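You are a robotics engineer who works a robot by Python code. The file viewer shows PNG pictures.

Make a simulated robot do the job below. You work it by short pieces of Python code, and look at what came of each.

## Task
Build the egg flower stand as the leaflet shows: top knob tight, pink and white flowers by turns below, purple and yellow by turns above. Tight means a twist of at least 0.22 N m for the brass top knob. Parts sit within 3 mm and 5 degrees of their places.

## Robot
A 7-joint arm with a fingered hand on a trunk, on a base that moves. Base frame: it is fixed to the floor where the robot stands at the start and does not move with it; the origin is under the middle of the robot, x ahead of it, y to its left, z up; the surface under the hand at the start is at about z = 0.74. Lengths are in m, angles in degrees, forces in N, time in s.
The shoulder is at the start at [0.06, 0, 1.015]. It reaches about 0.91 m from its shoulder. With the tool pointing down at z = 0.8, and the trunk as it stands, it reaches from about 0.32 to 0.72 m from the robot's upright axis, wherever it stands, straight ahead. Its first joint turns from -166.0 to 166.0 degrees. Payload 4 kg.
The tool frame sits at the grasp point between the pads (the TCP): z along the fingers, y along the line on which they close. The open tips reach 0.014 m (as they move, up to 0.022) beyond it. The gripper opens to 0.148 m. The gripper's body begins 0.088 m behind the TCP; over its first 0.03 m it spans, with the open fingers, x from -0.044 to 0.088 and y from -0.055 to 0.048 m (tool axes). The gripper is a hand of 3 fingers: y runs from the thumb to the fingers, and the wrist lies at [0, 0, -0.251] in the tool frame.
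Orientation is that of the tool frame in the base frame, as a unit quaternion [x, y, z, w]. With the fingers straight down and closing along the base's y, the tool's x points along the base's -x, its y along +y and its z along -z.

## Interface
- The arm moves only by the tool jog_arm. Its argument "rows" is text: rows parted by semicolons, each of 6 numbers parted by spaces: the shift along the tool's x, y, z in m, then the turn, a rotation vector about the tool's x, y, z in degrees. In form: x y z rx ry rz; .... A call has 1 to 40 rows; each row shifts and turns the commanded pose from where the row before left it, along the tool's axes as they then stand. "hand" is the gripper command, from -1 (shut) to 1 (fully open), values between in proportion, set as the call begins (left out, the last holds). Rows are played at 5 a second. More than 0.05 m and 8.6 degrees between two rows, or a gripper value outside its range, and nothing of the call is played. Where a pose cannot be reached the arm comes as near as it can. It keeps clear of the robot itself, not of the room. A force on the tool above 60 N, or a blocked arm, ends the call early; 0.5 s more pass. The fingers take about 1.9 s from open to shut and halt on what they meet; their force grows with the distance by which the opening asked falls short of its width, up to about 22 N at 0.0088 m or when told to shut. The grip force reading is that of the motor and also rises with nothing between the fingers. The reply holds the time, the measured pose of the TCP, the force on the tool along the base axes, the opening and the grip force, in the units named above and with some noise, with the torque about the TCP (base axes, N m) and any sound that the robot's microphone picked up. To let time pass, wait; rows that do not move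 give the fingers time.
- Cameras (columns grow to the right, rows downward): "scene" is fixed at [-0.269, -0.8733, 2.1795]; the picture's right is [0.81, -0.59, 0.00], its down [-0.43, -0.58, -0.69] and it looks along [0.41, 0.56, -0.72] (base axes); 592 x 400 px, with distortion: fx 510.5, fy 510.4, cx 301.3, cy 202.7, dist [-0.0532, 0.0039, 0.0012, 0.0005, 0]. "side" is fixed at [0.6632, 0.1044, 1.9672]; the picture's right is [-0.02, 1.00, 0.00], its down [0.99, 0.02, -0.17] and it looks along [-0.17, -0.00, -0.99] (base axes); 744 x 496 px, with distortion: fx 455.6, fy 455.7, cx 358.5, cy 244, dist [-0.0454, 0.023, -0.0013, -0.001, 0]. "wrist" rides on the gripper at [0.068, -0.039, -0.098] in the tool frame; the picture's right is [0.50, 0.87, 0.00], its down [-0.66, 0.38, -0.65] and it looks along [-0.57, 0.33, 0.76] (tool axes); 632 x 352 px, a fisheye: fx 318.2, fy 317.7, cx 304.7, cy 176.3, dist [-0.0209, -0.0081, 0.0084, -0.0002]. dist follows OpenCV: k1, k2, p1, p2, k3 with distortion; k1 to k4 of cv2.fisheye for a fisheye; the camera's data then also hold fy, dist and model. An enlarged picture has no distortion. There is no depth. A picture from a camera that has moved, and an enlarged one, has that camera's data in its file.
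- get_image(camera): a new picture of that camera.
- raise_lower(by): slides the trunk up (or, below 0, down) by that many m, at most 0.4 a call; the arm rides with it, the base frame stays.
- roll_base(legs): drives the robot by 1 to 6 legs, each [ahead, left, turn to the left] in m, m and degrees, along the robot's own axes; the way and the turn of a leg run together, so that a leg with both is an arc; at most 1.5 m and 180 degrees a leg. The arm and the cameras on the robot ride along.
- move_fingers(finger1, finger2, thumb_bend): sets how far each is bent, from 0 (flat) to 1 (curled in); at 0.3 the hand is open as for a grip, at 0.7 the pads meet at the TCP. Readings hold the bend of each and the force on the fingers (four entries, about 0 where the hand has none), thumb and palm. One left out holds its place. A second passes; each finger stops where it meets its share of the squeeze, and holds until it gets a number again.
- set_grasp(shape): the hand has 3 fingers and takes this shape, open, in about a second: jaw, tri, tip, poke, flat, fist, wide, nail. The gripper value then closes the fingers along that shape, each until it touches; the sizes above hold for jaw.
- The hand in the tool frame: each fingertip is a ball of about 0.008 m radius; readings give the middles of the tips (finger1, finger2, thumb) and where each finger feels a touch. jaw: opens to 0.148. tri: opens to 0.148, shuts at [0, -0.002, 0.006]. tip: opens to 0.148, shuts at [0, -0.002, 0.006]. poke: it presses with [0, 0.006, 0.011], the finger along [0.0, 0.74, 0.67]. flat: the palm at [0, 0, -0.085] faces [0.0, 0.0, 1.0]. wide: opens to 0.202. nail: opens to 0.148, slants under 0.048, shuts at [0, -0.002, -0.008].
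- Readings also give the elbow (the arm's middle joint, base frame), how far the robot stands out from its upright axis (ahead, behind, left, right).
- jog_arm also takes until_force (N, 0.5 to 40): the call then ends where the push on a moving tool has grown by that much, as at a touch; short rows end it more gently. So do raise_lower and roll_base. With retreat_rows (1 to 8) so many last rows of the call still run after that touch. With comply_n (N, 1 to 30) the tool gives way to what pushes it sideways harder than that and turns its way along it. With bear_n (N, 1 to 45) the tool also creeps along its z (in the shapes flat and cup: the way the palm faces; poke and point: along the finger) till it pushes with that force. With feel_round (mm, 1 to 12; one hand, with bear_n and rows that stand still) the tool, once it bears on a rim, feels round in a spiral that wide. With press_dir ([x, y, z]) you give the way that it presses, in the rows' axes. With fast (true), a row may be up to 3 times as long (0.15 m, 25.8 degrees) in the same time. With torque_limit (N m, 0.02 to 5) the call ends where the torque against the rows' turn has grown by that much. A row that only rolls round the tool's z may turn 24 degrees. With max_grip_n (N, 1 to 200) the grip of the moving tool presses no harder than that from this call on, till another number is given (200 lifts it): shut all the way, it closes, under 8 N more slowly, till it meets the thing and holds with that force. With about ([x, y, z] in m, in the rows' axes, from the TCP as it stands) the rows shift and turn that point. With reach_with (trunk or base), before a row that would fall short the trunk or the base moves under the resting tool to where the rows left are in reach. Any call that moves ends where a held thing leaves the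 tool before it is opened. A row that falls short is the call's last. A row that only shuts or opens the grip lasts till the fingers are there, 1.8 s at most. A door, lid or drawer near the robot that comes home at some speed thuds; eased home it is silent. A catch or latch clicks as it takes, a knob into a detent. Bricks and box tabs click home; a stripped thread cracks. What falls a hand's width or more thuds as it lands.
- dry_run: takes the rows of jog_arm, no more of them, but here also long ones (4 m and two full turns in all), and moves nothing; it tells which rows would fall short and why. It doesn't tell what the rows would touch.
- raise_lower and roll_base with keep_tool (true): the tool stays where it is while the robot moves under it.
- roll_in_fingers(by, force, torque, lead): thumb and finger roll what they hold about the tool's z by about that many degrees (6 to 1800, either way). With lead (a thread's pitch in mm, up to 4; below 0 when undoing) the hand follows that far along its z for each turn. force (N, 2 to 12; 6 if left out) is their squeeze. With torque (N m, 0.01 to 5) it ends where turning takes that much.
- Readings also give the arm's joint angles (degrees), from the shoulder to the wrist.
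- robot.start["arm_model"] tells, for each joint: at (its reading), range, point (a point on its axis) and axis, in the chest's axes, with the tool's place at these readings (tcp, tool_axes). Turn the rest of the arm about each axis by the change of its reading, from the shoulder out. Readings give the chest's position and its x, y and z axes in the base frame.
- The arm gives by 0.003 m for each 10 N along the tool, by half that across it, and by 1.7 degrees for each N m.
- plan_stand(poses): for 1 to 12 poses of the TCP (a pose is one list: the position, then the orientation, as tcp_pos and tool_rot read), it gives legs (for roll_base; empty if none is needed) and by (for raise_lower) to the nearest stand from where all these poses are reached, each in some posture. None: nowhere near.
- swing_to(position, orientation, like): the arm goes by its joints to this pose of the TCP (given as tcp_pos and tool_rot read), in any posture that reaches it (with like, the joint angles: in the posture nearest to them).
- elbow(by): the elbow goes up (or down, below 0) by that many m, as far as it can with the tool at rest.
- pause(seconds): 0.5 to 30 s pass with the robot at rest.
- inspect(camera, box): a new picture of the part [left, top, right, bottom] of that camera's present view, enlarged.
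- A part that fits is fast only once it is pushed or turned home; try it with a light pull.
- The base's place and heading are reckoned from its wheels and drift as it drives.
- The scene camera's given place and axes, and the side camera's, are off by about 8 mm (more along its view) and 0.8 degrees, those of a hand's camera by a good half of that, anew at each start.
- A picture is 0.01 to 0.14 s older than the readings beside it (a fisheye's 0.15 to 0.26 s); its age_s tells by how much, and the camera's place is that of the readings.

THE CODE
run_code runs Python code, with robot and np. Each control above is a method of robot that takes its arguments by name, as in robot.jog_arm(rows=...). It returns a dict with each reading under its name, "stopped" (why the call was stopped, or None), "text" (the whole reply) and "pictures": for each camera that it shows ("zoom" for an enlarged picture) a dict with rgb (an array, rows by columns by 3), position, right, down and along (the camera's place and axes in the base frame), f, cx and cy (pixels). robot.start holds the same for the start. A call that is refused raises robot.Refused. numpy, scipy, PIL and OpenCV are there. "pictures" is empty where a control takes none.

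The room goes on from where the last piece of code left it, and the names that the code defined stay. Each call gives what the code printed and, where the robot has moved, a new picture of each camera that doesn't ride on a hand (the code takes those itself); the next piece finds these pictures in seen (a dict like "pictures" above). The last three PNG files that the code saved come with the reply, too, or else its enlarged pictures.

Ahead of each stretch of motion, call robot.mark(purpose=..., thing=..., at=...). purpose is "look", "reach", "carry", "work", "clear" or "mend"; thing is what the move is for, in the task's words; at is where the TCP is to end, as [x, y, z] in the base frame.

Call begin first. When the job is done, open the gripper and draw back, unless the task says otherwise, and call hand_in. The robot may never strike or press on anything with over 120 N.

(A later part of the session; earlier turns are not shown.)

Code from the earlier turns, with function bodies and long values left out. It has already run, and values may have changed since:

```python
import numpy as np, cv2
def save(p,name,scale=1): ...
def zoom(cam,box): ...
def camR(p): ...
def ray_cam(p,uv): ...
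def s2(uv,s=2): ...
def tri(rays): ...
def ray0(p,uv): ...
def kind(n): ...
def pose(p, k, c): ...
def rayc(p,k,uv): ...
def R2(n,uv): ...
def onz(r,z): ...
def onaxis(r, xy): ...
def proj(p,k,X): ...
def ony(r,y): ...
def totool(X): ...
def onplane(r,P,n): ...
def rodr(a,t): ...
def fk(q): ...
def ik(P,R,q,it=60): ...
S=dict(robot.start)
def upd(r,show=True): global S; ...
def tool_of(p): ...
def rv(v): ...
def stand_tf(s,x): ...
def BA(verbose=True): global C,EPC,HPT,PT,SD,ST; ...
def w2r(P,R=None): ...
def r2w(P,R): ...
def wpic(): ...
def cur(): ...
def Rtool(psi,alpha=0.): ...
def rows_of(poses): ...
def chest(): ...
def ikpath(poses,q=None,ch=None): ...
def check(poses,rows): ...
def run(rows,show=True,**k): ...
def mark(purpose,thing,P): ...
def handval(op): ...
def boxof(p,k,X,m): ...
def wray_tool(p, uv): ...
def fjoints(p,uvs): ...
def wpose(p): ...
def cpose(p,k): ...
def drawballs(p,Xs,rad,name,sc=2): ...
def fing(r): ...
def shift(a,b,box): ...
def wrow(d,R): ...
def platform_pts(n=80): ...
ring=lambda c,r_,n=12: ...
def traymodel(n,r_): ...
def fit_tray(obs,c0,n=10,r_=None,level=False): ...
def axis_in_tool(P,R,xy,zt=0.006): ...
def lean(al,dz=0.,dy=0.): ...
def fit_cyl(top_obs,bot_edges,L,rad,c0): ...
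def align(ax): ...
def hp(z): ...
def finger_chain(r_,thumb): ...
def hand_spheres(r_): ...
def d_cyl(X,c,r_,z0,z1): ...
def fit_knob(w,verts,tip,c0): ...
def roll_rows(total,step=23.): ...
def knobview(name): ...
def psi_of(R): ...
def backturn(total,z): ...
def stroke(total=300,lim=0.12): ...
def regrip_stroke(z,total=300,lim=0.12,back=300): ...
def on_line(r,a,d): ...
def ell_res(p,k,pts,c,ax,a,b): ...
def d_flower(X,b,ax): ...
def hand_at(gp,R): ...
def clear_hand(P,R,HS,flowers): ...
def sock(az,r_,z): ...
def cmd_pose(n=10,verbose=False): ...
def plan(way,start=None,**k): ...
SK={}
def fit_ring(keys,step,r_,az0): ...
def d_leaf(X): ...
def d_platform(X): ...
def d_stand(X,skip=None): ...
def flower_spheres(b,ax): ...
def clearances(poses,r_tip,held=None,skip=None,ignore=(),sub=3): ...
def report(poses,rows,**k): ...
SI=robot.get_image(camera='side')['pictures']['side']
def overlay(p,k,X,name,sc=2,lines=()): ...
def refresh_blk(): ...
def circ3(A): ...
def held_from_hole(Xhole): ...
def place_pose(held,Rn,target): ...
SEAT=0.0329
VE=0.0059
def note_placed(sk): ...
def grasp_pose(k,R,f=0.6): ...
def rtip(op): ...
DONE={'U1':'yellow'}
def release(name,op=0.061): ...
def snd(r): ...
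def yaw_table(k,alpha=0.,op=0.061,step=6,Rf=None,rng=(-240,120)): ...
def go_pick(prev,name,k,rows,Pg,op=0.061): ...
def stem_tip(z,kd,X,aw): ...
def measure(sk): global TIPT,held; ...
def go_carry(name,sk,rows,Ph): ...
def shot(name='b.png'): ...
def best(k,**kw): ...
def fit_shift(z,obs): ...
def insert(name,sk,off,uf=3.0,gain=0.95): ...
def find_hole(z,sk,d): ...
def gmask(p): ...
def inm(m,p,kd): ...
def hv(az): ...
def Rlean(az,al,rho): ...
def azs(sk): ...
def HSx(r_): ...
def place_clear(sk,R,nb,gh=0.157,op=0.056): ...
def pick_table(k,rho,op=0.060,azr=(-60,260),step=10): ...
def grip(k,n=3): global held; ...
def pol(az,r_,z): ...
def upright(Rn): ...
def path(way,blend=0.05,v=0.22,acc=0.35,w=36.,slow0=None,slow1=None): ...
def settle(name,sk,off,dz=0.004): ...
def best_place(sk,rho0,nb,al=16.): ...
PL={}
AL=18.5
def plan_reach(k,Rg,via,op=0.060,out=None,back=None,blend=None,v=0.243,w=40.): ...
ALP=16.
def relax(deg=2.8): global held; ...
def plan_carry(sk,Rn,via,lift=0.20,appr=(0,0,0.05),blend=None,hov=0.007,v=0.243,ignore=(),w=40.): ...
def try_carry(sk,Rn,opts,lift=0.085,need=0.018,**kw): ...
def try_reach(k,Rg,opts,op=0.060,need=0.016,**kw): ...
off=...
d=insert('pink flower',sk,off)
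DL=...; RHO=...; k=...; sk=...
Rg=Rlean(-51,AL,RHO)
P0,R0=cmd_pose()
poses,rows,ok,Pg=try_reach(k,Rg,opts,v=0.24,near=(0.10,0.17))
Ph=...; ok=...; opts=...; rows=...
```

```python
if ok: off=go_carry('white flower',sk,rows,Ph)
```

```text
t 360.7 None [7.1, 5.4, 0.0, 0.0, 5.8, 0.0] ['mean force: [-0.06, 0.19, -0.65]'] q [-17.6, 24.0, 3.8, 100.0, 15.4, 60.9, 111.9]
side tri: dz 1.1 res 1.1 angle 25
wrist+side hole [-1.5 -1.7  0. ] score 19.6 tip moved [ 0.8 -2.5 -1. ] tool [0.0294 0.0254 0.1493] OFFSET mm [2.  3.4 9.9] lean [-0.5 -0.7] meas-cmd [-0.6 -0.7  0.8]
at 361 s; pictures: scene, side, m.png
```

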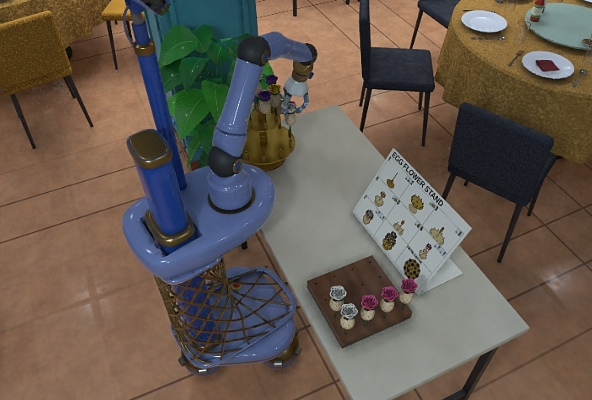

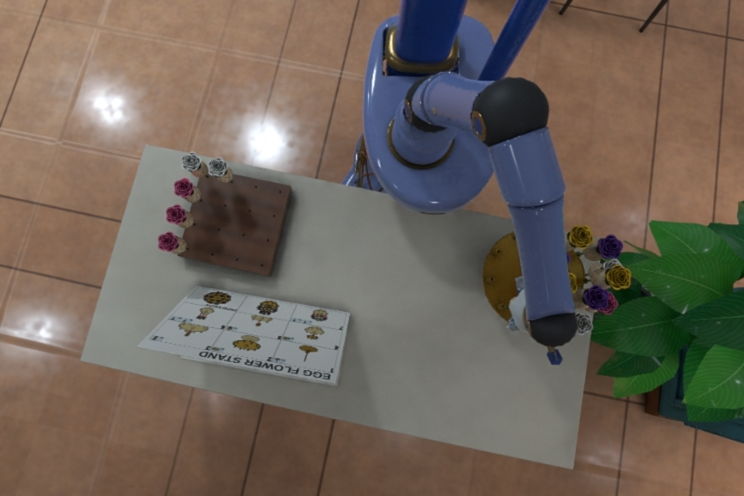

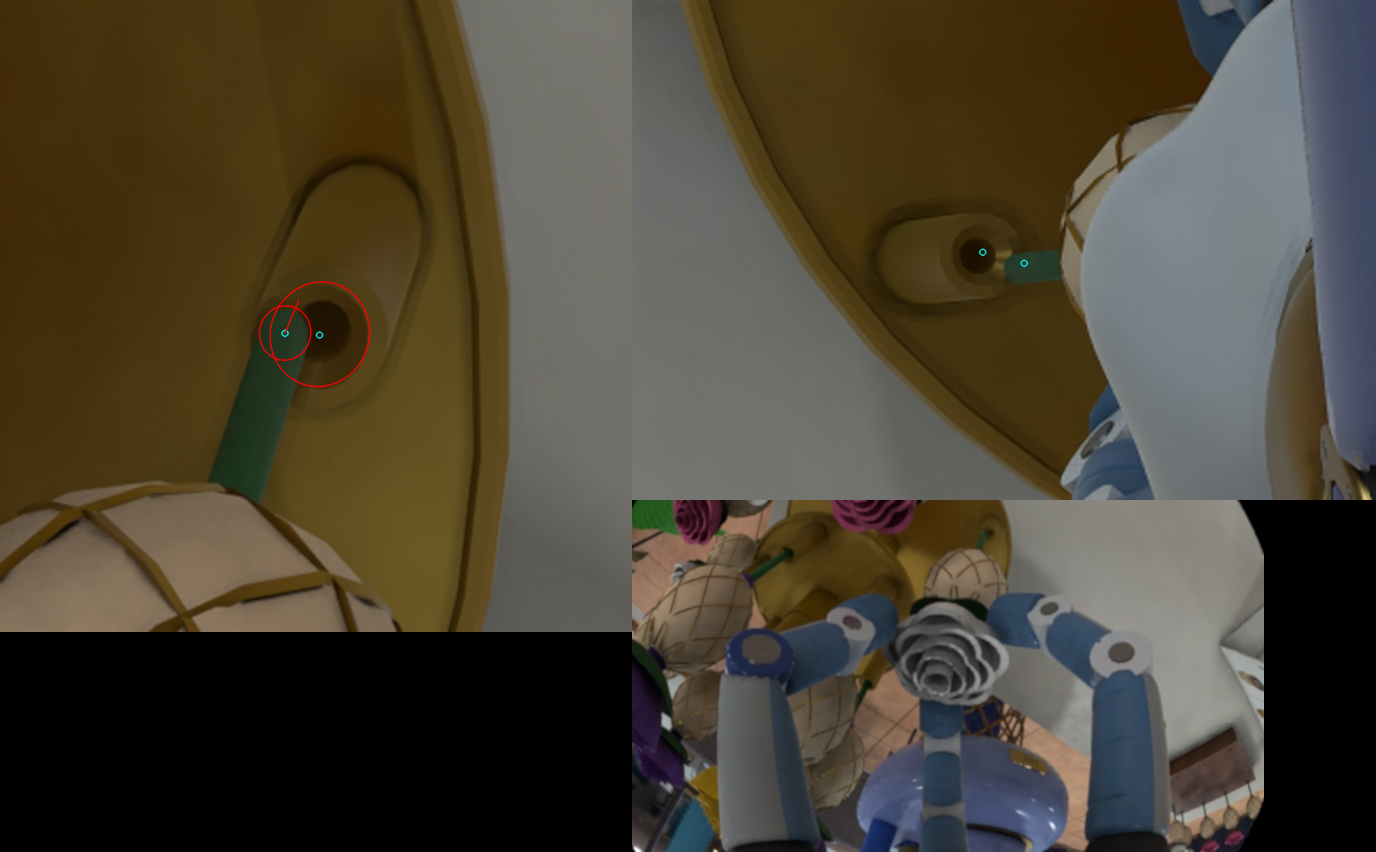

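```python
d=insert('white flower',sk,off); save(wpic(),'w.png',1)
if d[2]<-0.027:
    note_placed(sk); DONE[sk]='white'
    b=best_place('L3',180,['L2']); print(b); PL['L3']=b[1:3]
    k=(3,3); sk='L3'; DL,RHO=PL[sk]; print(pick_table(k,RHO))
    for s_ in ('L3','L4','L5','L6','L7'):
        R=Rlean(azs(s_)+PL[s_][0],16,PL[s_][1]); P=hand_at(SK[s_]+[0,0,0.156-SEAT-VE],R)
        q,e=ikpath([(P,R)]*4,q=np.array([-30,0,0,110,0,60,(50-psi_of(R)+180)%360-180])); print(s_,q[-1].round(0),round(e,4))
```

```text
t 363.7 stopped in row 13: t of 13 | F [0.4, -0.3, -0.1] tip centre vs socket top mm [  0.   -0.2 -31.1] by camera [  0.2  -0.2 -31. ] [7.6, 4.5, 0.1, 0.1, 6.3, 0.0] []
(11.14, 10, 156, [12.4, 15.6, 26.6, 11.4, 9.0])
[(-60, 1), (-50, -1), (-40, 0), (-30, 3), (-20, 7), (-10, 12), (0, 18), (10, 25), (20, 20), (30, 14), (40, 7), (50, 1), (60, -4), (70, -7), (80, -7), (90, -5), (100, 0), (110, 6), (120, 13), (130, 21), (140, 17), (150, 9), (160, 1), (170, -7), (180, -12), (190, -14), (200, -12), (210, -7), (220, 0), (230, 9), (240, 17), (250, 24)]
L3 [-86.  33. -27.  97.  -1.  56. 128.] 0.0001
L4 [-71.  17.  -3. 120. -22.  43. 111.] 0.0
L5 [-50.   2.   7. 141. -17.  24.  58.] 0.0001
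L6 [-34.   1.   1. 142.  16.  23. -18.] 0.0001
L7 [ -15.   16.    5.  121.   21.   46. -108.] 0.0
at 364 s; pictures: scene, side, w.png
```

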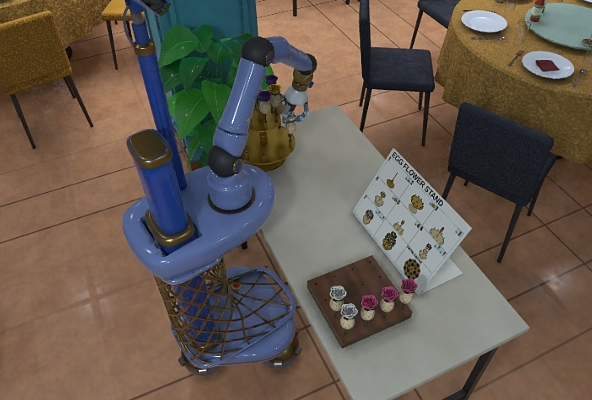

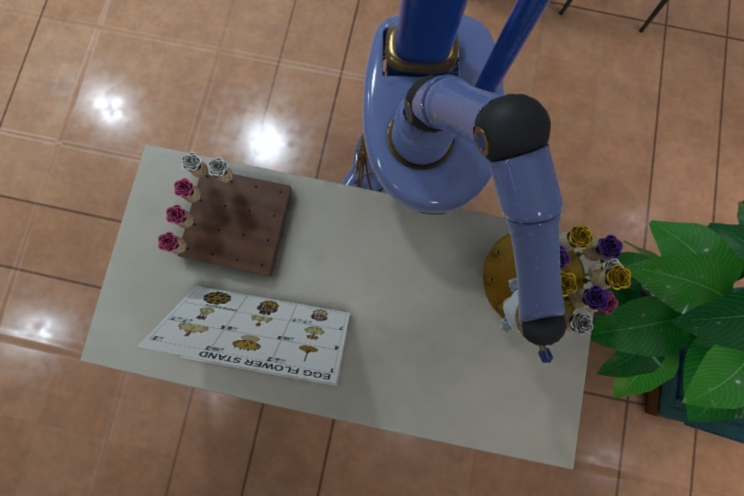

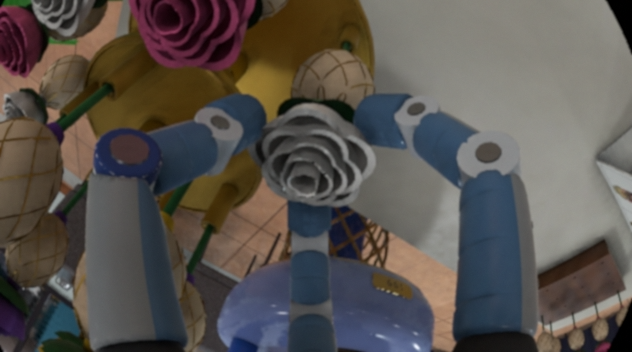

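```python
Rg=Rlean(131,AL,RHO); P0,R0=cmd_pose()
opts=[([(pol(a_,r_,1.04),Rlean(-51,11,-44))],-R0[:,2]*0.05+hv(azs('L8'))*o_) for a_,r_,o_ in ((-75,0.25,0.003),(-68,0.24,0.005),(-60,0.22,0.008))]
poses,rows,ok,Pg=try_reach(k,Rg,opts,v=0.24,near=(0.08,0.17))
if ok and go_pick('white flower','pink flower',k,rows,Pg,op=0.060):
    r=grip(k,3); relax(2.2)
    Rn=Rlean(azs(sk)+DL,ALP,RHO)
    opts=[([(np.array([0.51,0.29,1.06]),Rlean(131,10,RHO)),(pol(200,r1,1.06),Rlean(135,10,RHO)),(pol(a_,r_,1.05),Rlean(139,14,RHO))],hv(azs(sk)+20)*o_+[0,0,0.022]) for r1,a_,r_,o_ in ((0.195,155,0.185,0.02),(0.2,150,0.19,0.022),(0.205,145,0.195,0.025))]
    poses,rows,ok,Ph=try_carry(sk,Rn,opts,v=0.243,need=0.016,near=(0.2,0.17))
    print(np.round([p[0] for p in poses],3)[::2])
```

```text
{'L8': (1.7, 1, 'hand'), (3, 3): (3.1, 25, 'hand'), 'L9': (9.2, 1, 'hand'), 'U5': (16.6, 1, 'hand'), (2, 3): (21.8, 25, 'hand'), 'stand': (25.8, 1, 'hand')}
25 rows; every row is in reach
j7 [107.  47.  -4.] ik 0.0002 margins [ 95.  67. 138.  30. 144.  50.  65.]
  moving clearance 30 []
released: open 0.059 [0.0, 0.0, 0.0, 0.1, 0.0, 0.1] None ['mean force: [-0.07, 0.04, 0.11]']
t 370.6 None F [0.3, -0.1, -0.2] [0.0, 0.0, 0.1, 0.0, 0.0, 0.0] [] q [62.9, 51.7, -10.3, 73.3, 22.2, 39.6, -10.3] err mm [ 0.5 -0.2 -0.7]
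t 372.1 open 0.0405 grip 7.6 [6.8, 6.9, 0.0, 0.0, 7.7, 0.0] tips [[0.0253, 0.0133, 0.0061], [-0.0237, 0.0138, 0.0061], [-0.0001, -0.0293, 0.0064]] touch [[0.0198, 0.0115, 0.003], [-0.0203, 0.0099, 0.0039], [-0.0011, -0.0236, 0.0058]] ['mean force: [-0.08, 0.25, -0.08]']
held [-0.0218 -0.0448  0.1523] [ 0.142  0.288 -0.947] tips r 0.0276 centre [ 0.     -0.0004  0.0062] heights [0.1618 0.155  0.1457] lean [0.7 0.3]
{'U2': (12.2, 32, 'held'), (2, 3): (17.8, 1, 'held'), 'stand': (21.1, 32, 'held'), 'L2': (26.5, 32, 'held'), 'U1': (29.5, 32, 'hand')}
32 rows; every row is in reach
j7 [-10.  72. 130.] ik 0.0002 margins [ 74.  66. 117.  10. 142.  49.  26.]
  moving clearance 19.5
[[ 0.475 -0.35   0.907]
 [ 0.475 -0.35   0.927]
 [ 0.476 -0.347  0.969]
 [ 0.478 -0.296  0.997]
 [ 0.483 -0.201  1.008]
 [ 0.489 -0.105  1.018]
 [ 0.494 -0.009  1.028]
 [ 0.499  0.088  1.038]
 [ 0.504  0.184  1.049]
 [ 0.491  0.279  1.057]
 [ 0.448  0.366  1.06 ]
 [ 0.392  0.445  1.06 ]
 [ 0.363  0.526  1.057]
 [ 0.369  0.593  1.052]
 [ 0.41   0.64   1.044]
 [ 0.453  0.645  1.028]
 [ 0.464  0.64   1.017]]
at 372 s; pictures: scene, side, w.png, g.png
```

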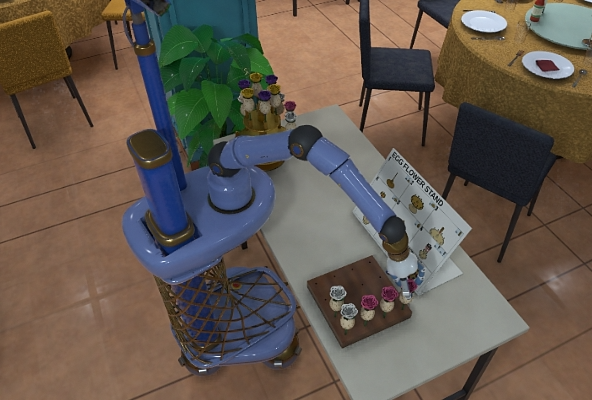

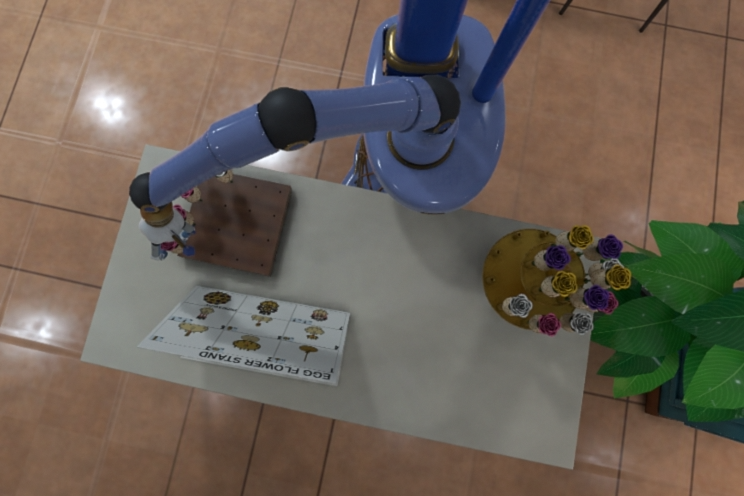

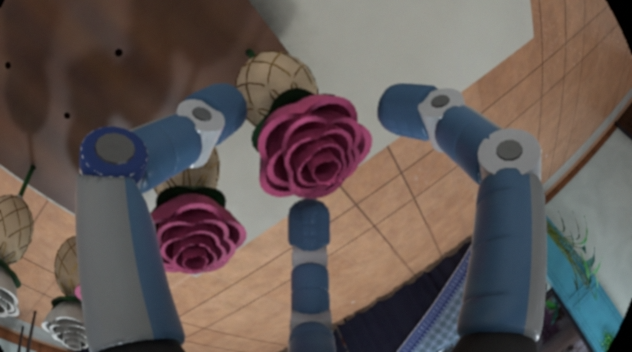

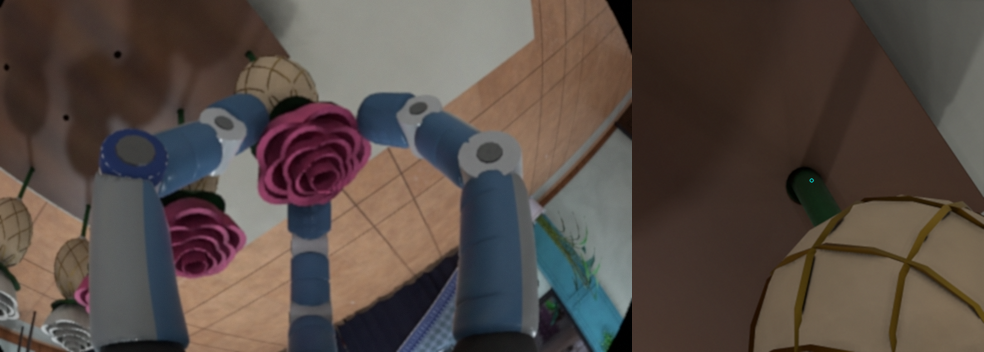

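```python
if ok: off=go_carry('pink flower',sk,rows,Ph)
```

```text
t 379.0 None [4.9, 6.7, 0.0, 0.0, 8.3, 0.1] ['mean force: [0.13, 0.05, -1.09]'] q [-30.0, 36.6, 52.6, 95.7, -44.8, 74.9, 160.6]
wrist hole [-4.6 -1.1  0. ] score 25.0 tip moved [-1.8  3.8  0.8] tool [-0.0203 -0.0344  0.1492] OFFSET mm [ 0.4 -2.1 10.6] lean [0.1 1.4] meas-cmd [-1.2  0.8  0.3]
at 379 s; pictures: scene, side, m.png
```

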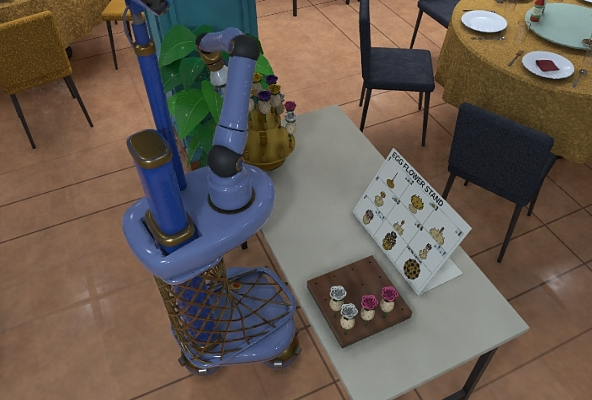

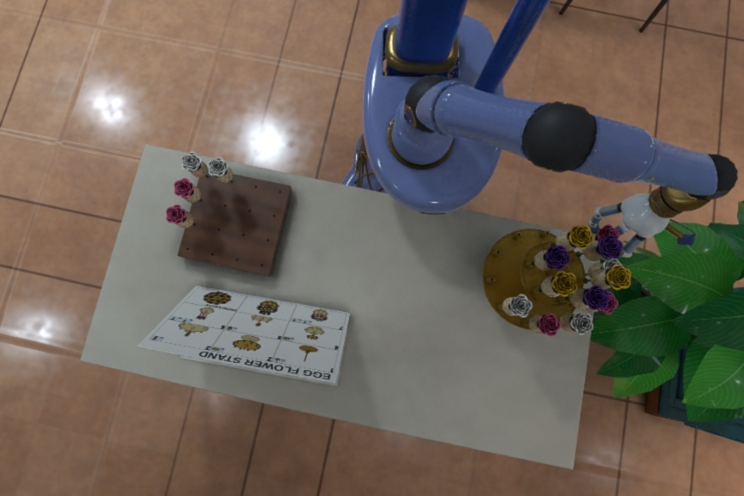

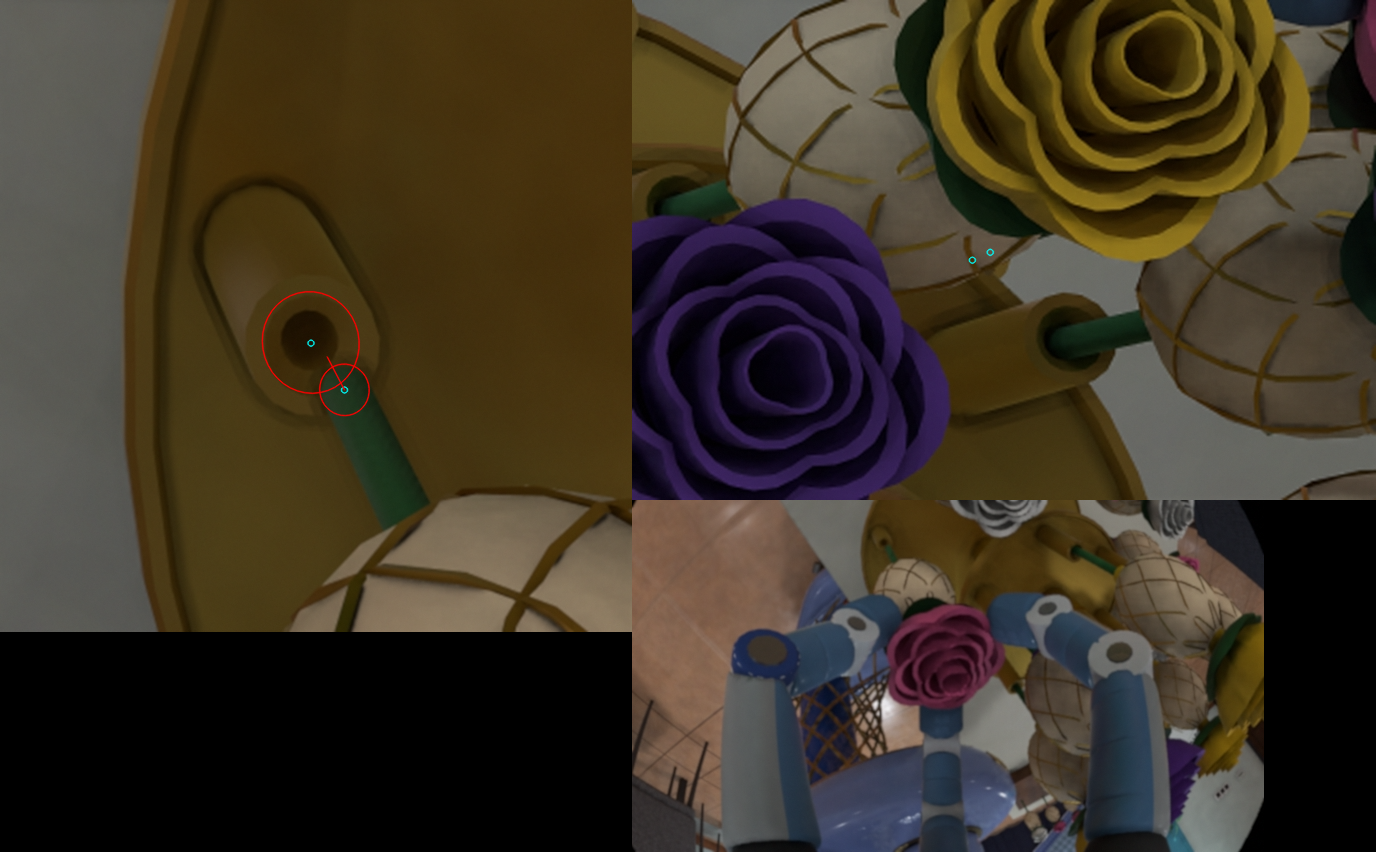

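```python
def stand_check(name='b.png'):
    X=np.array([SK[k_] for k_ in SK]); za=zoom('side',boxof(SI,'side',X,10)); t_=np.linspace(0,6.3,40); rg=np.c_[np.cos(t_),np.sin(t_),0*t_]
    overlay(za,'side',[],name,lines=[SK[k_]+rg*0.007 for k_ in SK if k_!='tip'])
stand_check()
```

```text
at 379 s; pictures: b.png
```

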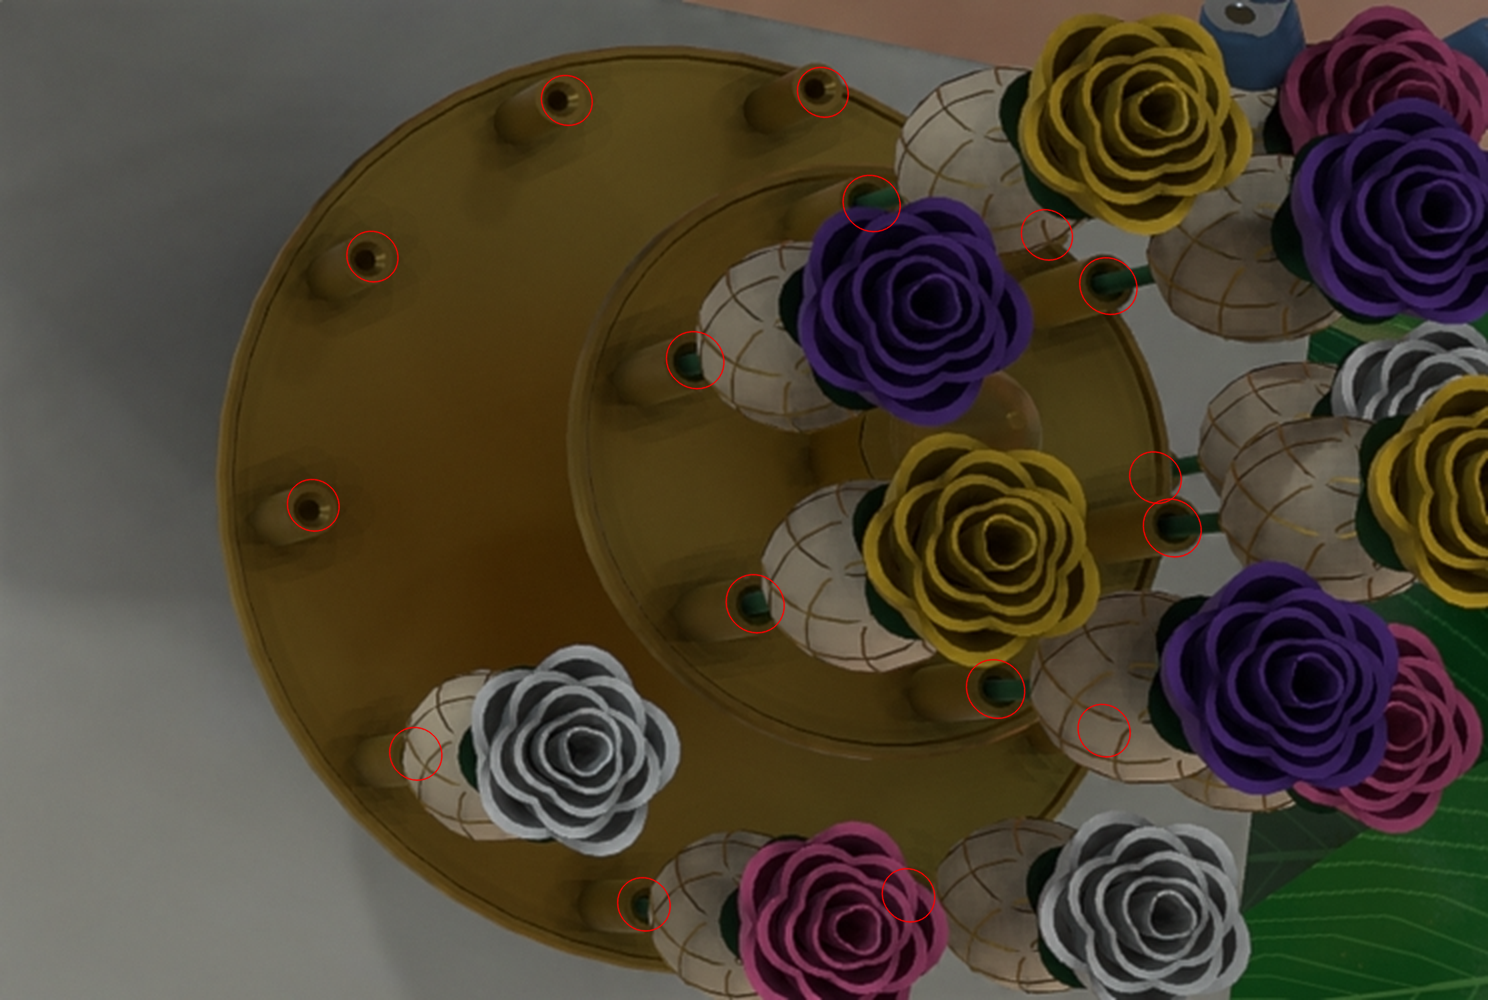

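```python
d=insert('pink flower',sk,off); save(wpic(),'w.png',1); print(S['joint angles'])
if d[2]<-0.027:
    note_placed(sk); DONE[sk]='pink'
    k=(0,2); sk='L4'; DL,RHO=PL[sk]; print(DL,RHO,pick_table(k,RHO))
```

```text
t 381.9 stopped in row 12: t of 12 | F [-0.2, 0.3, 0.4] tip centre vs socket top mm [  0.4   0.6 -31.6] by camera [ -1.4  -0.1 -32.3] [4.2, 7.1, 0.1, 0.1, 8.2, 0.0] []
[-31.1, 38.6, 49.7, 100.2, -47.8, 67.8, 164.6]
0 168 [(-60, 0), (-50, 6), (-40, 5), (-30, 9), (-20, 16), (-10, 14), (0, 8), (10, 4), (20, 0), (30, -1), (40, 0), (50, 3), (60, 7), (70, 12), (80, 19), (90, 25), (100, 22), (110, 15), (120, 9), (130, 4), (140, -1), (150, -4), (160, -4), (170, -2), (180, 2), (190, 8), (200, 14), (210, 18), (220, 20), (230, 11), (240, 3), (250, -5)]
at 382 s; pictures: scene, side, w.png
```

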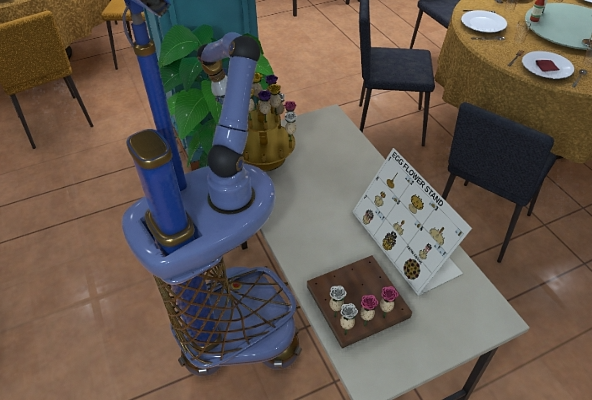

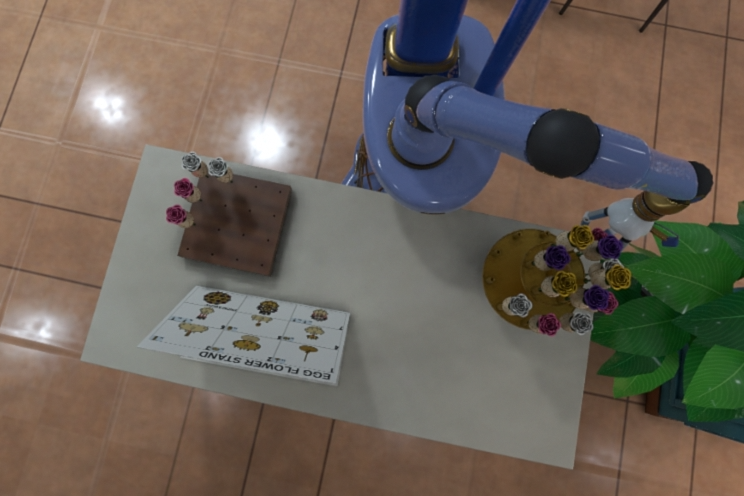

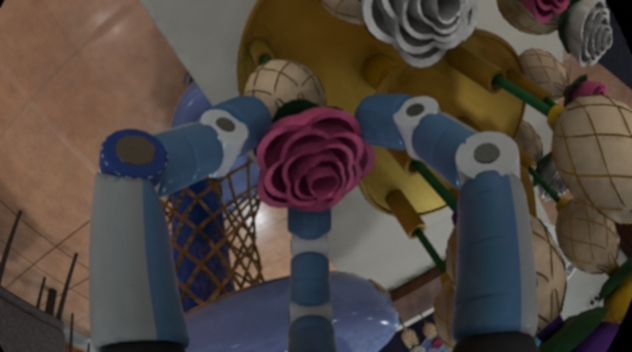

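```python
Rg=Rlean(216,AL,RHO); P0,R0=cmd_pose()
opts=[([(pol(a_,r_,1.055),Rlean(150,12,160)),(pol(200,r1,1.065),Rlean(160,9,162)),(np.array([0.53,0.29,1.05]),Rlean(175,8,165))],-R0[:,2]*0.05+hv(azs('L3'))*o_) for a_,r_,r1,o_ in ((152,0.19,0.195,0.003),(148,0.195,0.2,0.005),(145,0.2,0.205,0.008))]
poses,rows,ok,Pg=try_reach(k,Rg,opts,v=0.243,near=(0.18,0.17))
print(np.round([p[0] for p in poses],3)[::2])
if ok and go_pick('pink flower','white flower',k,rows,Pg,op=0.060):
    r=grip(k,3); relax(2.8)
    Rn=Rlean(azs(sk)+DL,ALP,RHO)
    opts=[([(np.array([0.54,0.22,1.05]),Rlean(185,9,RHO)),(pol(215,r1,1.06),Rlean(168,9,RHO)),(pol(a_,r_,1.05),Rlean(165,13,RHO))],hv(azs(sk)+15)*o_+[0,0,0.022]) for r1,a_,r_,o_ in ((0.19,185,0.175,0.018),(0.195,182,0.185,0.022),(0.2,178,0.195,0.025))]
    poses,rows,ok,Ph=try_carry(sk,Rn,opts,v=0.243,need=0.016,near=(0.18,0.17))
    print(np.round([p[0] for p in poses],3)[::2])
```

```text
{'L3': (1.8, 1, 'hand'), (0, 2): (2.6, 31, 'hand'), 'L2': (12.4, 1, 'hand'), 'U2': (14.0, 1, 'hand'), (1, 3): (19.9, 31, 'hand'), (0, 3): (23.1, 30, 'hand'), 'stand': (25.9, 1, 'hand'), 'U1': (25.9, 1, 'hand'), 'U3': (27.4, 9, 'hand')}
31 rows; every row is in reach
j7 [ 140.   -3. -119.] ik 0.0001 margins [ 69.  68. 121.   4. 144.  46.  32.]
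  moving clearance 24.8 [('U2', (np.float64(24.8), 1, 'hand'))]
[[ 0.461  0.639  0.976]
 [ 0.454  0.644  1.002]
 [ 0.409  0.644  1.039]
 [ 0.37   0.603  1.056]
 [ 0.363  0.525  1.062]
 [ 0.401  0.438  1.061]
 [ 0.462  0.364  1.056]
 [ 0.498  0.277  1.048]
 [ 0.481  0.184  1.037]
 [ 0.44   0.098  1.027]
 [ 0.4    0.011  1.017]
 [ 0.36  -0.076  1.006]
 [ 0.319 -0.162  0.996]
 [ 0.288 -0.23   0.986]
 [ 0.282 -0.249  0.944]
 [ 0.286 -0.246  0.913]]
released: open 0.059 [0.1, 0.0, 0.1, 0.1, 0.0, 0.0] None ['mean force: [-0.31, -0.1, -0.17]']
t 389.9 None F [0.1, -0.3, 0.5] [0.0, 0.0, 0.1, 0.0, 0.1, 0.0] [] q [64.8, 52.2, -39.0, 84.5, 46.4, 72.9, -142.0] err mm [2.2 1.3 0.8]
t 391.5 open 0.0424 grip 7.6 [6.7, 6.5, 0.0, 0.0, 7.2, 0.0] tips [[0.0256, 0.0135, 0.0064], [-0.0264, 0.0139, 0.0055], [-0.0006, -0.0282, 0.0044]] touch [[0.02, 0.0128, 0.004], [-0.0202, 0.0127, 0.0039], [0.0, -0.0219, 0.0058]] ['mean force: [0.11, 0.04, 0.03]']
held [-0.0082 -0.0534  0.151 ] [ 0.049  0.353 -0.934] tips r 0.0284 centre [-0.0006  0.0015  0.0061] heights [0.1603 0.1588 0.1462] lean [2.7 0.3]
{'U2': (12.4, 29, 'hand'), (0, 3): (18.6, 1, 'held'), 'stand': (21.3, 29, 'held'), 'U3': (23.0, 29, 'held'), (1, 3): (25.4, 1, 'hand'), 'L3': (26.5, 29, 'held')}
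29 rows; every row is in reach
j7 [-125.  -20.  111.] ik 0.0001 margins [ 69.  64. 131.   6. 141.  46.  47.]
  moving clearance 24.0
[[ 0.289 -0.246  0.907]
 [ 0.289 -0.246  0.927]
 [ 0.29  -0.244  0.967]
 [ 0.312 -0.202  0.997]
 [ 0.356 -0.12   1.007]
 [ 0.401 -0.037  1.018]
 [ 0.447  0.047  1.028]
 [ 0.491  0.13   1.039]
 [ 0.508  0.223  1.048]
 [ 0.475  0.311  1.054]
 [ 0.421  0.39   1.057]
 [ 0.383  0.458  1.057]
 [ 0.37   0.522  1.051]
 [ 0.399  0.572  1.039]
 [ 0.42   0.582  1.021]]
at 392 s; pictures: scene, side, w.png, g.png
```

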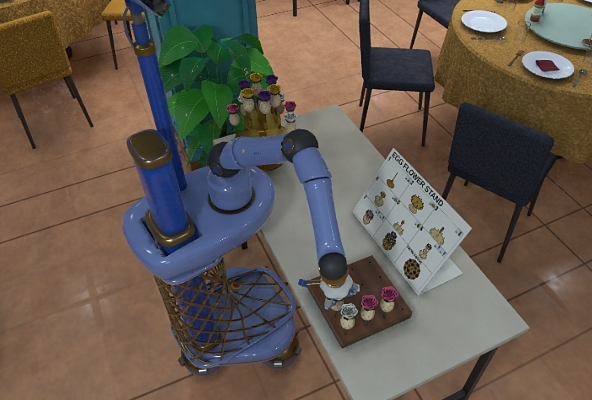

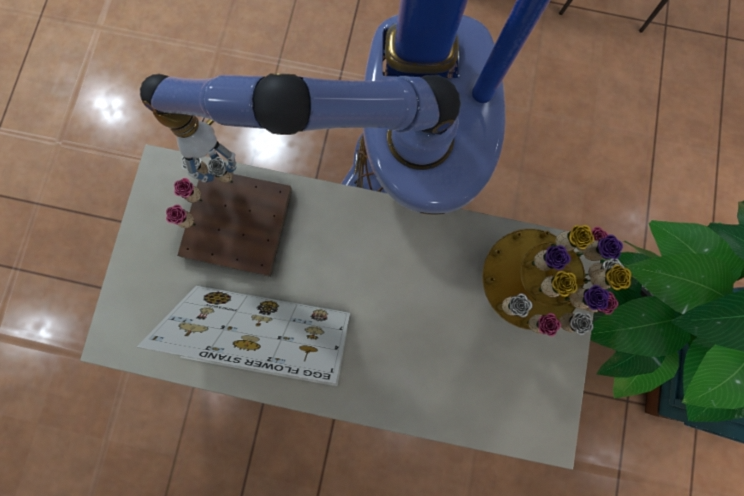

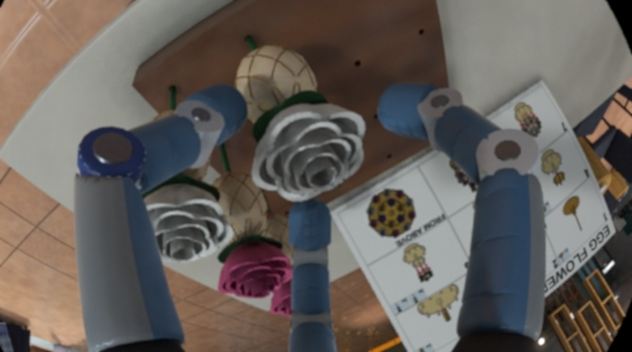

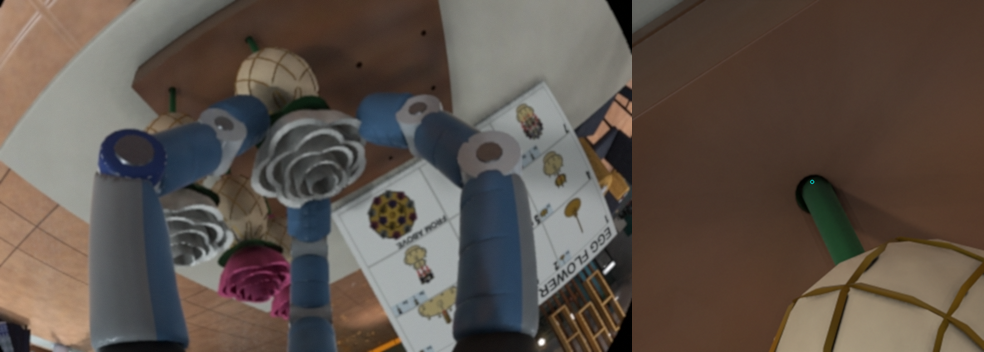

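```python
if ok: off=go_carry('white flower',sk,rows,Ph)
```

```text
t 397.8 None [6.8, 7.4, 0.0, 0.0, 5.0, 0.0] ['mean force: [0.41, 0.03, -0.82]'] q [-22.9, 21.3, 55.9, 116.9, -41.7, 60.4, 127.8]
side tri: dz -0.2 res 1.4 angle 48
wrist+side hole [-1.8 -1.8  0. ] score 22.8 tip moved [0.2 3.5 1.4] tool [-0.0068 -0.0409  0.1493] OFFSET mm [3.3 1.7 7.1] lean [-1.1  0.4] meas-cmd [-0.6  1.1 -0.6]
at 398 s; pictures: scene, side, m.png
```

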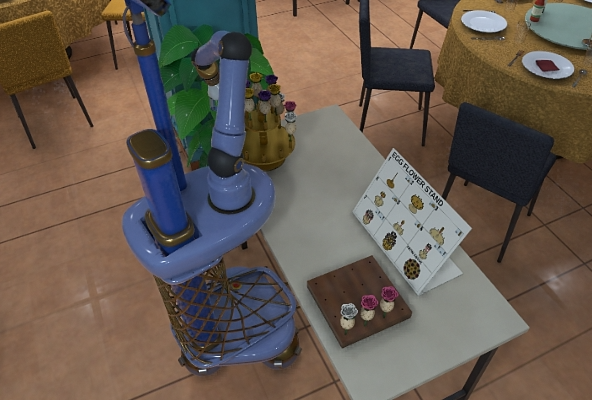

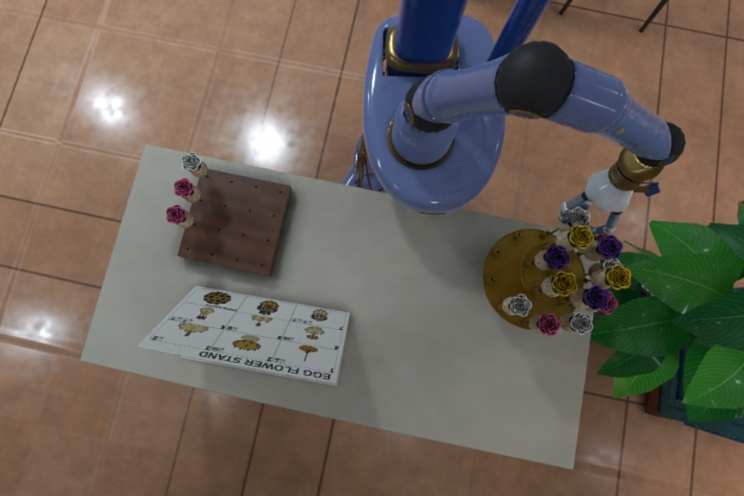

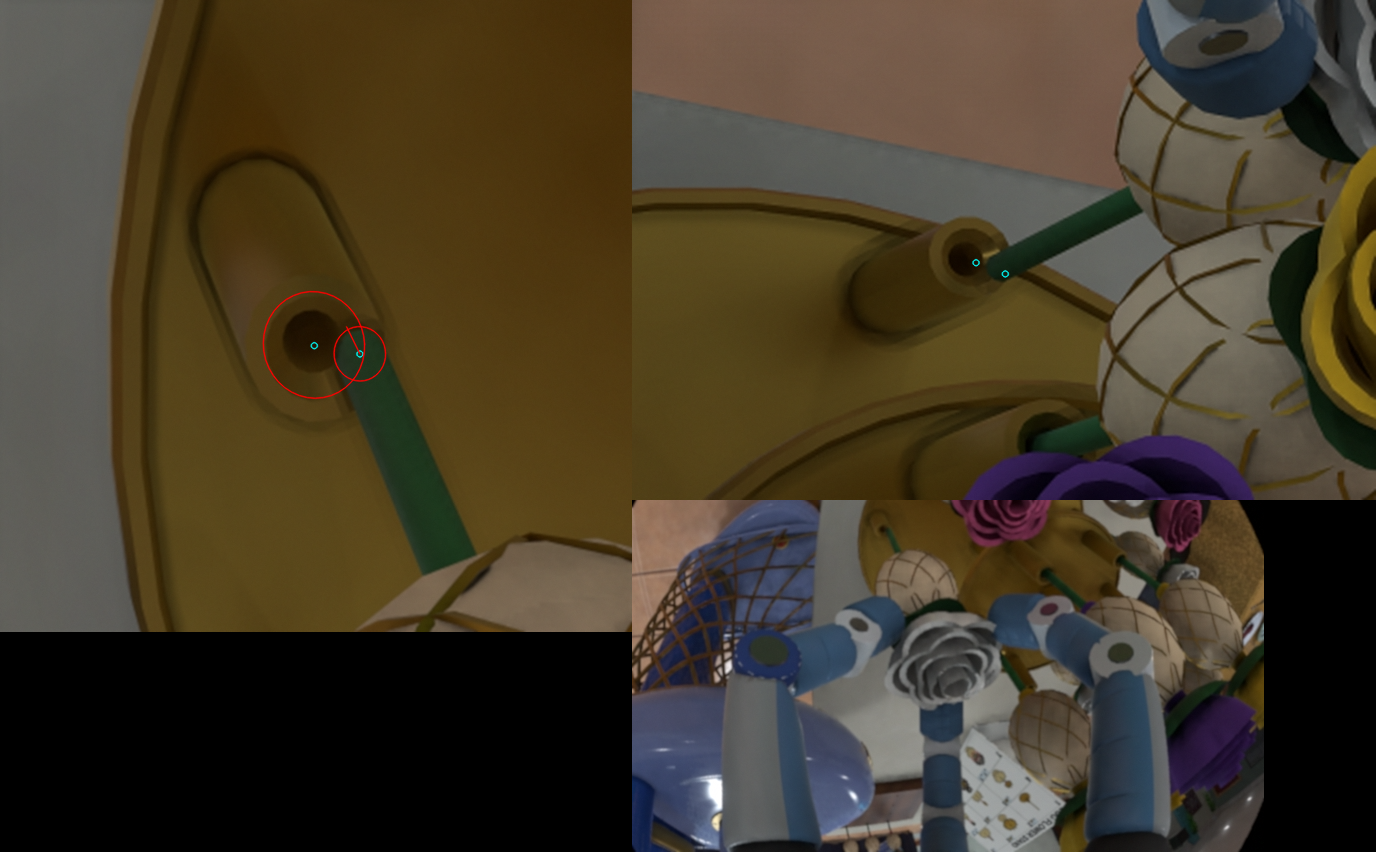

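```python
d=insert('white flower',sk,off); save(wpic(),'w.png',1); print(S['joint angles'])
if d[2]<-0.027:
    note_placed(sk); DONE[sk]='white'
    k=(2,3); sk='L5'; DL,RHO=PL[sk]; print(DL,RHO,pick_table(k,RHO))
    R=Rlean(azs(sk)+DL,16,RHO); P=hand_at(SK[sk]+[0,0,0.156-SEAT-VE],R)
    ps,rw=plan([(P+[0,0,0.06],R),(P,R)]); print(robot.dry_run(rows=';'.join(rw))['text'][:300])
    R=Rlean(azs('L6'),16,162); P=hand_at(SK['L6']+[0,0,0.156-SEAT-VE],R)
    ps,rw=plan([(P+[0,0,0.06],R),(P,R)]); print(robot.dry_run(rows=';'.join(rw))['text'][:300])
```

```text
t 400.9 stopped in row 12: t of 12 | F [-0.6, 0.3, 0.0] tip centre vs socket top mm [ -0.1   0.6 -33.7] by camera [ -1.6  -3.  -32.8] [7.6, 8.4, 0.0, 0.0, 5.3, 0.1] []
[-25.6, 25.2, 52.0, 119.8, -46.0, 55.4, 132.1]
10 162 [(-60, -1), (-50, -1), (-40, 1), (-30, 5), (-20, 10), (-10, 16), (0, 22), (10, 22), (20, 16), (30, 10), (40, 4), (50, -1), (60, -5), (70, -6), (80, -5), (90, -1), (100, 4), (110, 11), (120, 18), (130, 21), (140, 13), (150, 4), (160, -4), (170, -10), (180, -14), (190, -14), (200, -10), (210, -4), (220, 5), (230, 13), (240, 21), (250, 21)]
every row is in reach
fingertips at the last pose, as now bent (base frame): [[0.437, 0.531, 0.976], [0.449, 0.484, 0.973], [0.405, 0.5, 0.964]]
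every row is in reach
fingertips at the last pose, as now bent (base frame): [[0.47, 0.477, 0.976], [0.501, 0.44, 0.973], [0.455, 0.434, 0.964]]
at 401 s; pictures: scene, side, w.png
```

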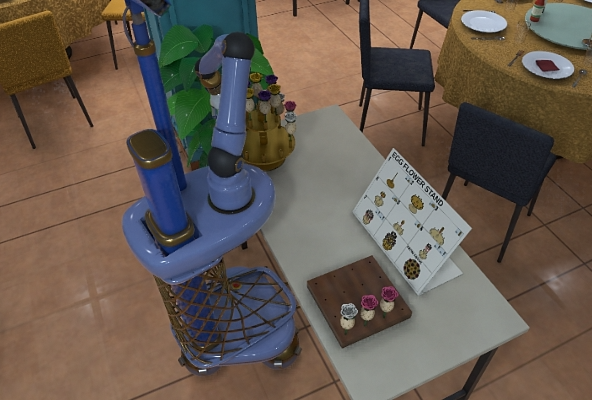

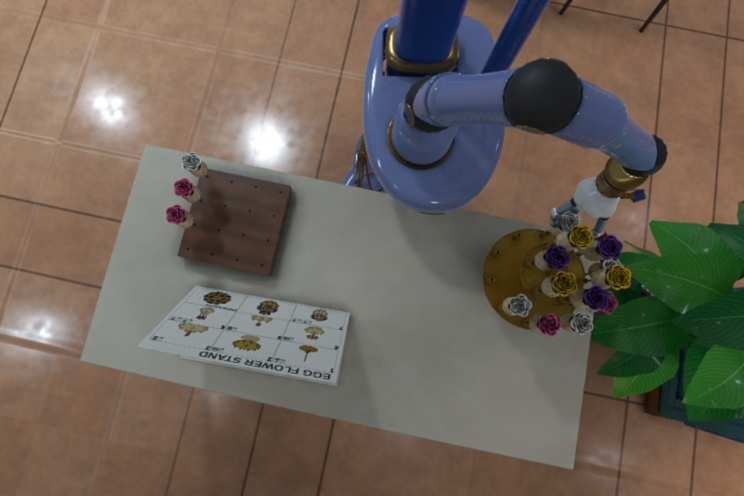

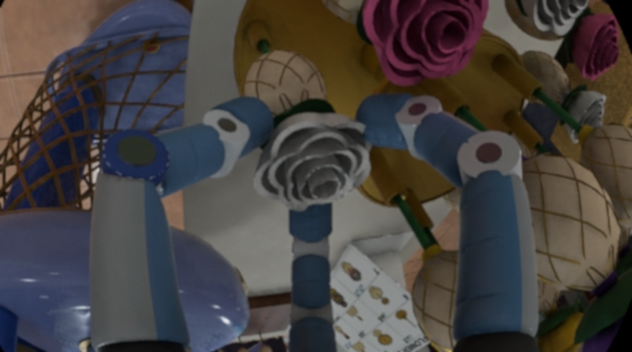

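```python
Rg=Rlean(127,AL,RHO); P0,R0=cmd_pose()
opts=[([(pol(a_,r_,1.055),Rlean(165,11,166)),(pol(218,r1,1.065),Rlean(160,8,166)),(np.array([0.52,0.25,1.05]),Rlean(150,8,164))],-R0[:,2]*0.05+hv(azs('L4'))*o_) for a_,r_,r1,o_ in ((183,0.18,0.19,0.003),(180,0.19,0.195,0.005),(178,0.2,0.2,0.008))]
poses,rows,ok,Pg=try_reach(k,Rg,opts,v=0.243,near=(0.15,0.17))
print(np.round([p[0] for p in poses],3)[::2])
if ok and go_pick('white flower','pink flower',k,rows,Pg,op=0.060):
    r=grip(k,3); relax(3.2)
    Rn=Rlean(azs(sk)+DL,ALP,RHO)
    opts=[([(np.array([0.52,0.22,1.05]),Rlean(185,7,RHO)),(pol(a_,r_,z_),Rlean(208,al_,RHO))],hv(azs(sk)+25)*o_+[0,0,0.024]) for a_,r_,z_,al_,o_ in ((228,0.18,1.06,8,0.016),(224,0.185,1.065,6,0.018),(220,0.19,1.07,5,0.02))]
    poses,rows,ok,Ph=try_carry(sk,Rn,opts,v=0.243,need=0.016,near=(0.15,0.17))
    print(np.round([p[0] for p in poses],3)[::2])
```

```text
{'L4': (1.4, 1, 'hand'), (2, 3): (2.6, 29, 'hand'), 'L3': (7.7, 1, 'hand'), 'U2': (11.7, 1, 'hand'), (1, 3): (23.1, 29, 'hand'), 'U3': (27.1, 1, 'hand'), 'stand': (28.9, 1, 'hand')}
29 rows; every row is in reach
j7 [119.  32. -17.] ik 0.0002 margins [ 92.  67. 130.   8. 133.  59.  53.]
  moving clearance 29.3 [('U3', (np.float64(29.3), 4, 'hand'))]
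[[ 0.423  0.579  0.975]
 [ 0.414  0.582  1.001]
 [ 0.378  0.558  1.042]
 [ 0.371  0.497  1.059]
 [ 0.407  0.414  1.062]
 [ 0.459  0.334  1.057]
 [ 0.497  0.247  1.049]
 [ 0.499  0.153  1.039]
 [ 0.481  0.06   1.029]
 [ 0.462 -0.033  1.018]
 [ 0.442 -0.126  1.008]
 [ 0.423 -0.219  0.997]
 [ 0.407 -0.3    0.987]
 [ 0.405 -0.331  0.944]
 [ 0.408 -0.335  0.913]]
released: open 0.0601 [0.1, 0.0, 0.0, 0.0, 0.0, 0.0] None ['mean force: [-0.16, -0.04, 0.22]']
t 408.5 None F [0.6, 0.4, -0.1] [0.0, 0.1, 0.1, 0.0, 0.1, 0.0] [] q [61.9, 47.0, -19.6, 84.8, 35.3, 37.0, -28.8] err mm [-1.8 -1.1  0.5]
t 410.0 open 0.0433 grip 7.8 [6.1, 6.0, 0.0, 0.0, 6.2, 0.0] tips [[0.0238, 0.0135, 0.0054], [-0.0241, 0.0144, 0.0069], [-0.0002, -0.0291, 0.0057]] touch [[0.0185, 0.0106, 0.0031], [-0.02, 0.0114, 0.004], [-0.0002, -0.0234, 0.0057]] ['mean force: [0.07, -0.03, 0.13]']
held [-0.0146 -0.0463  0.1538] [ 0.087  0.295 -0.951] tips r 0.0274 centre [-0.0011 -0.0004  0.0059] heights [0.1622 0.1569 0.1473] lean [-0.6  0.3]
{'U3': (10.5, 27, 'hand'), (1, 3): (13.7, 1, 'held'), 'stand': (21.5, 27, 'held'), 'L4': (26.5, 27, 'held')}
27 rows; every row is in reach
j7 [-24.  -9.  51.] ik 0.0001 margins [ 97.  65. 133.   7. 135.  65. 121.]
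  moving clearance 16.4
[[ 0.406 -0.336  0.908]
 [ 0.406 -0.336  0.928]
 [ 0.407 -0.334  0.97 ]
 [ 0.417 -0.285  0.998]
 [ 0.436 -0.192  1.008]
 [ 0.455 -0.098  1.017]
 [ 0.474 -0.004  1.027]
 [ 0.493  0.09   1.037]
 [ 0.504  0.185  1.046]
 [ 0.486  0.28   1.053]
 [ 0.447  0.362  1.057]
 [ 0.423  0.426  1.055]
 [ 0.42   0.486  1.042]
 [ 0.427  0.507  1.023]]
at 410 s; pictures: scene, side, w.png, g.png
```

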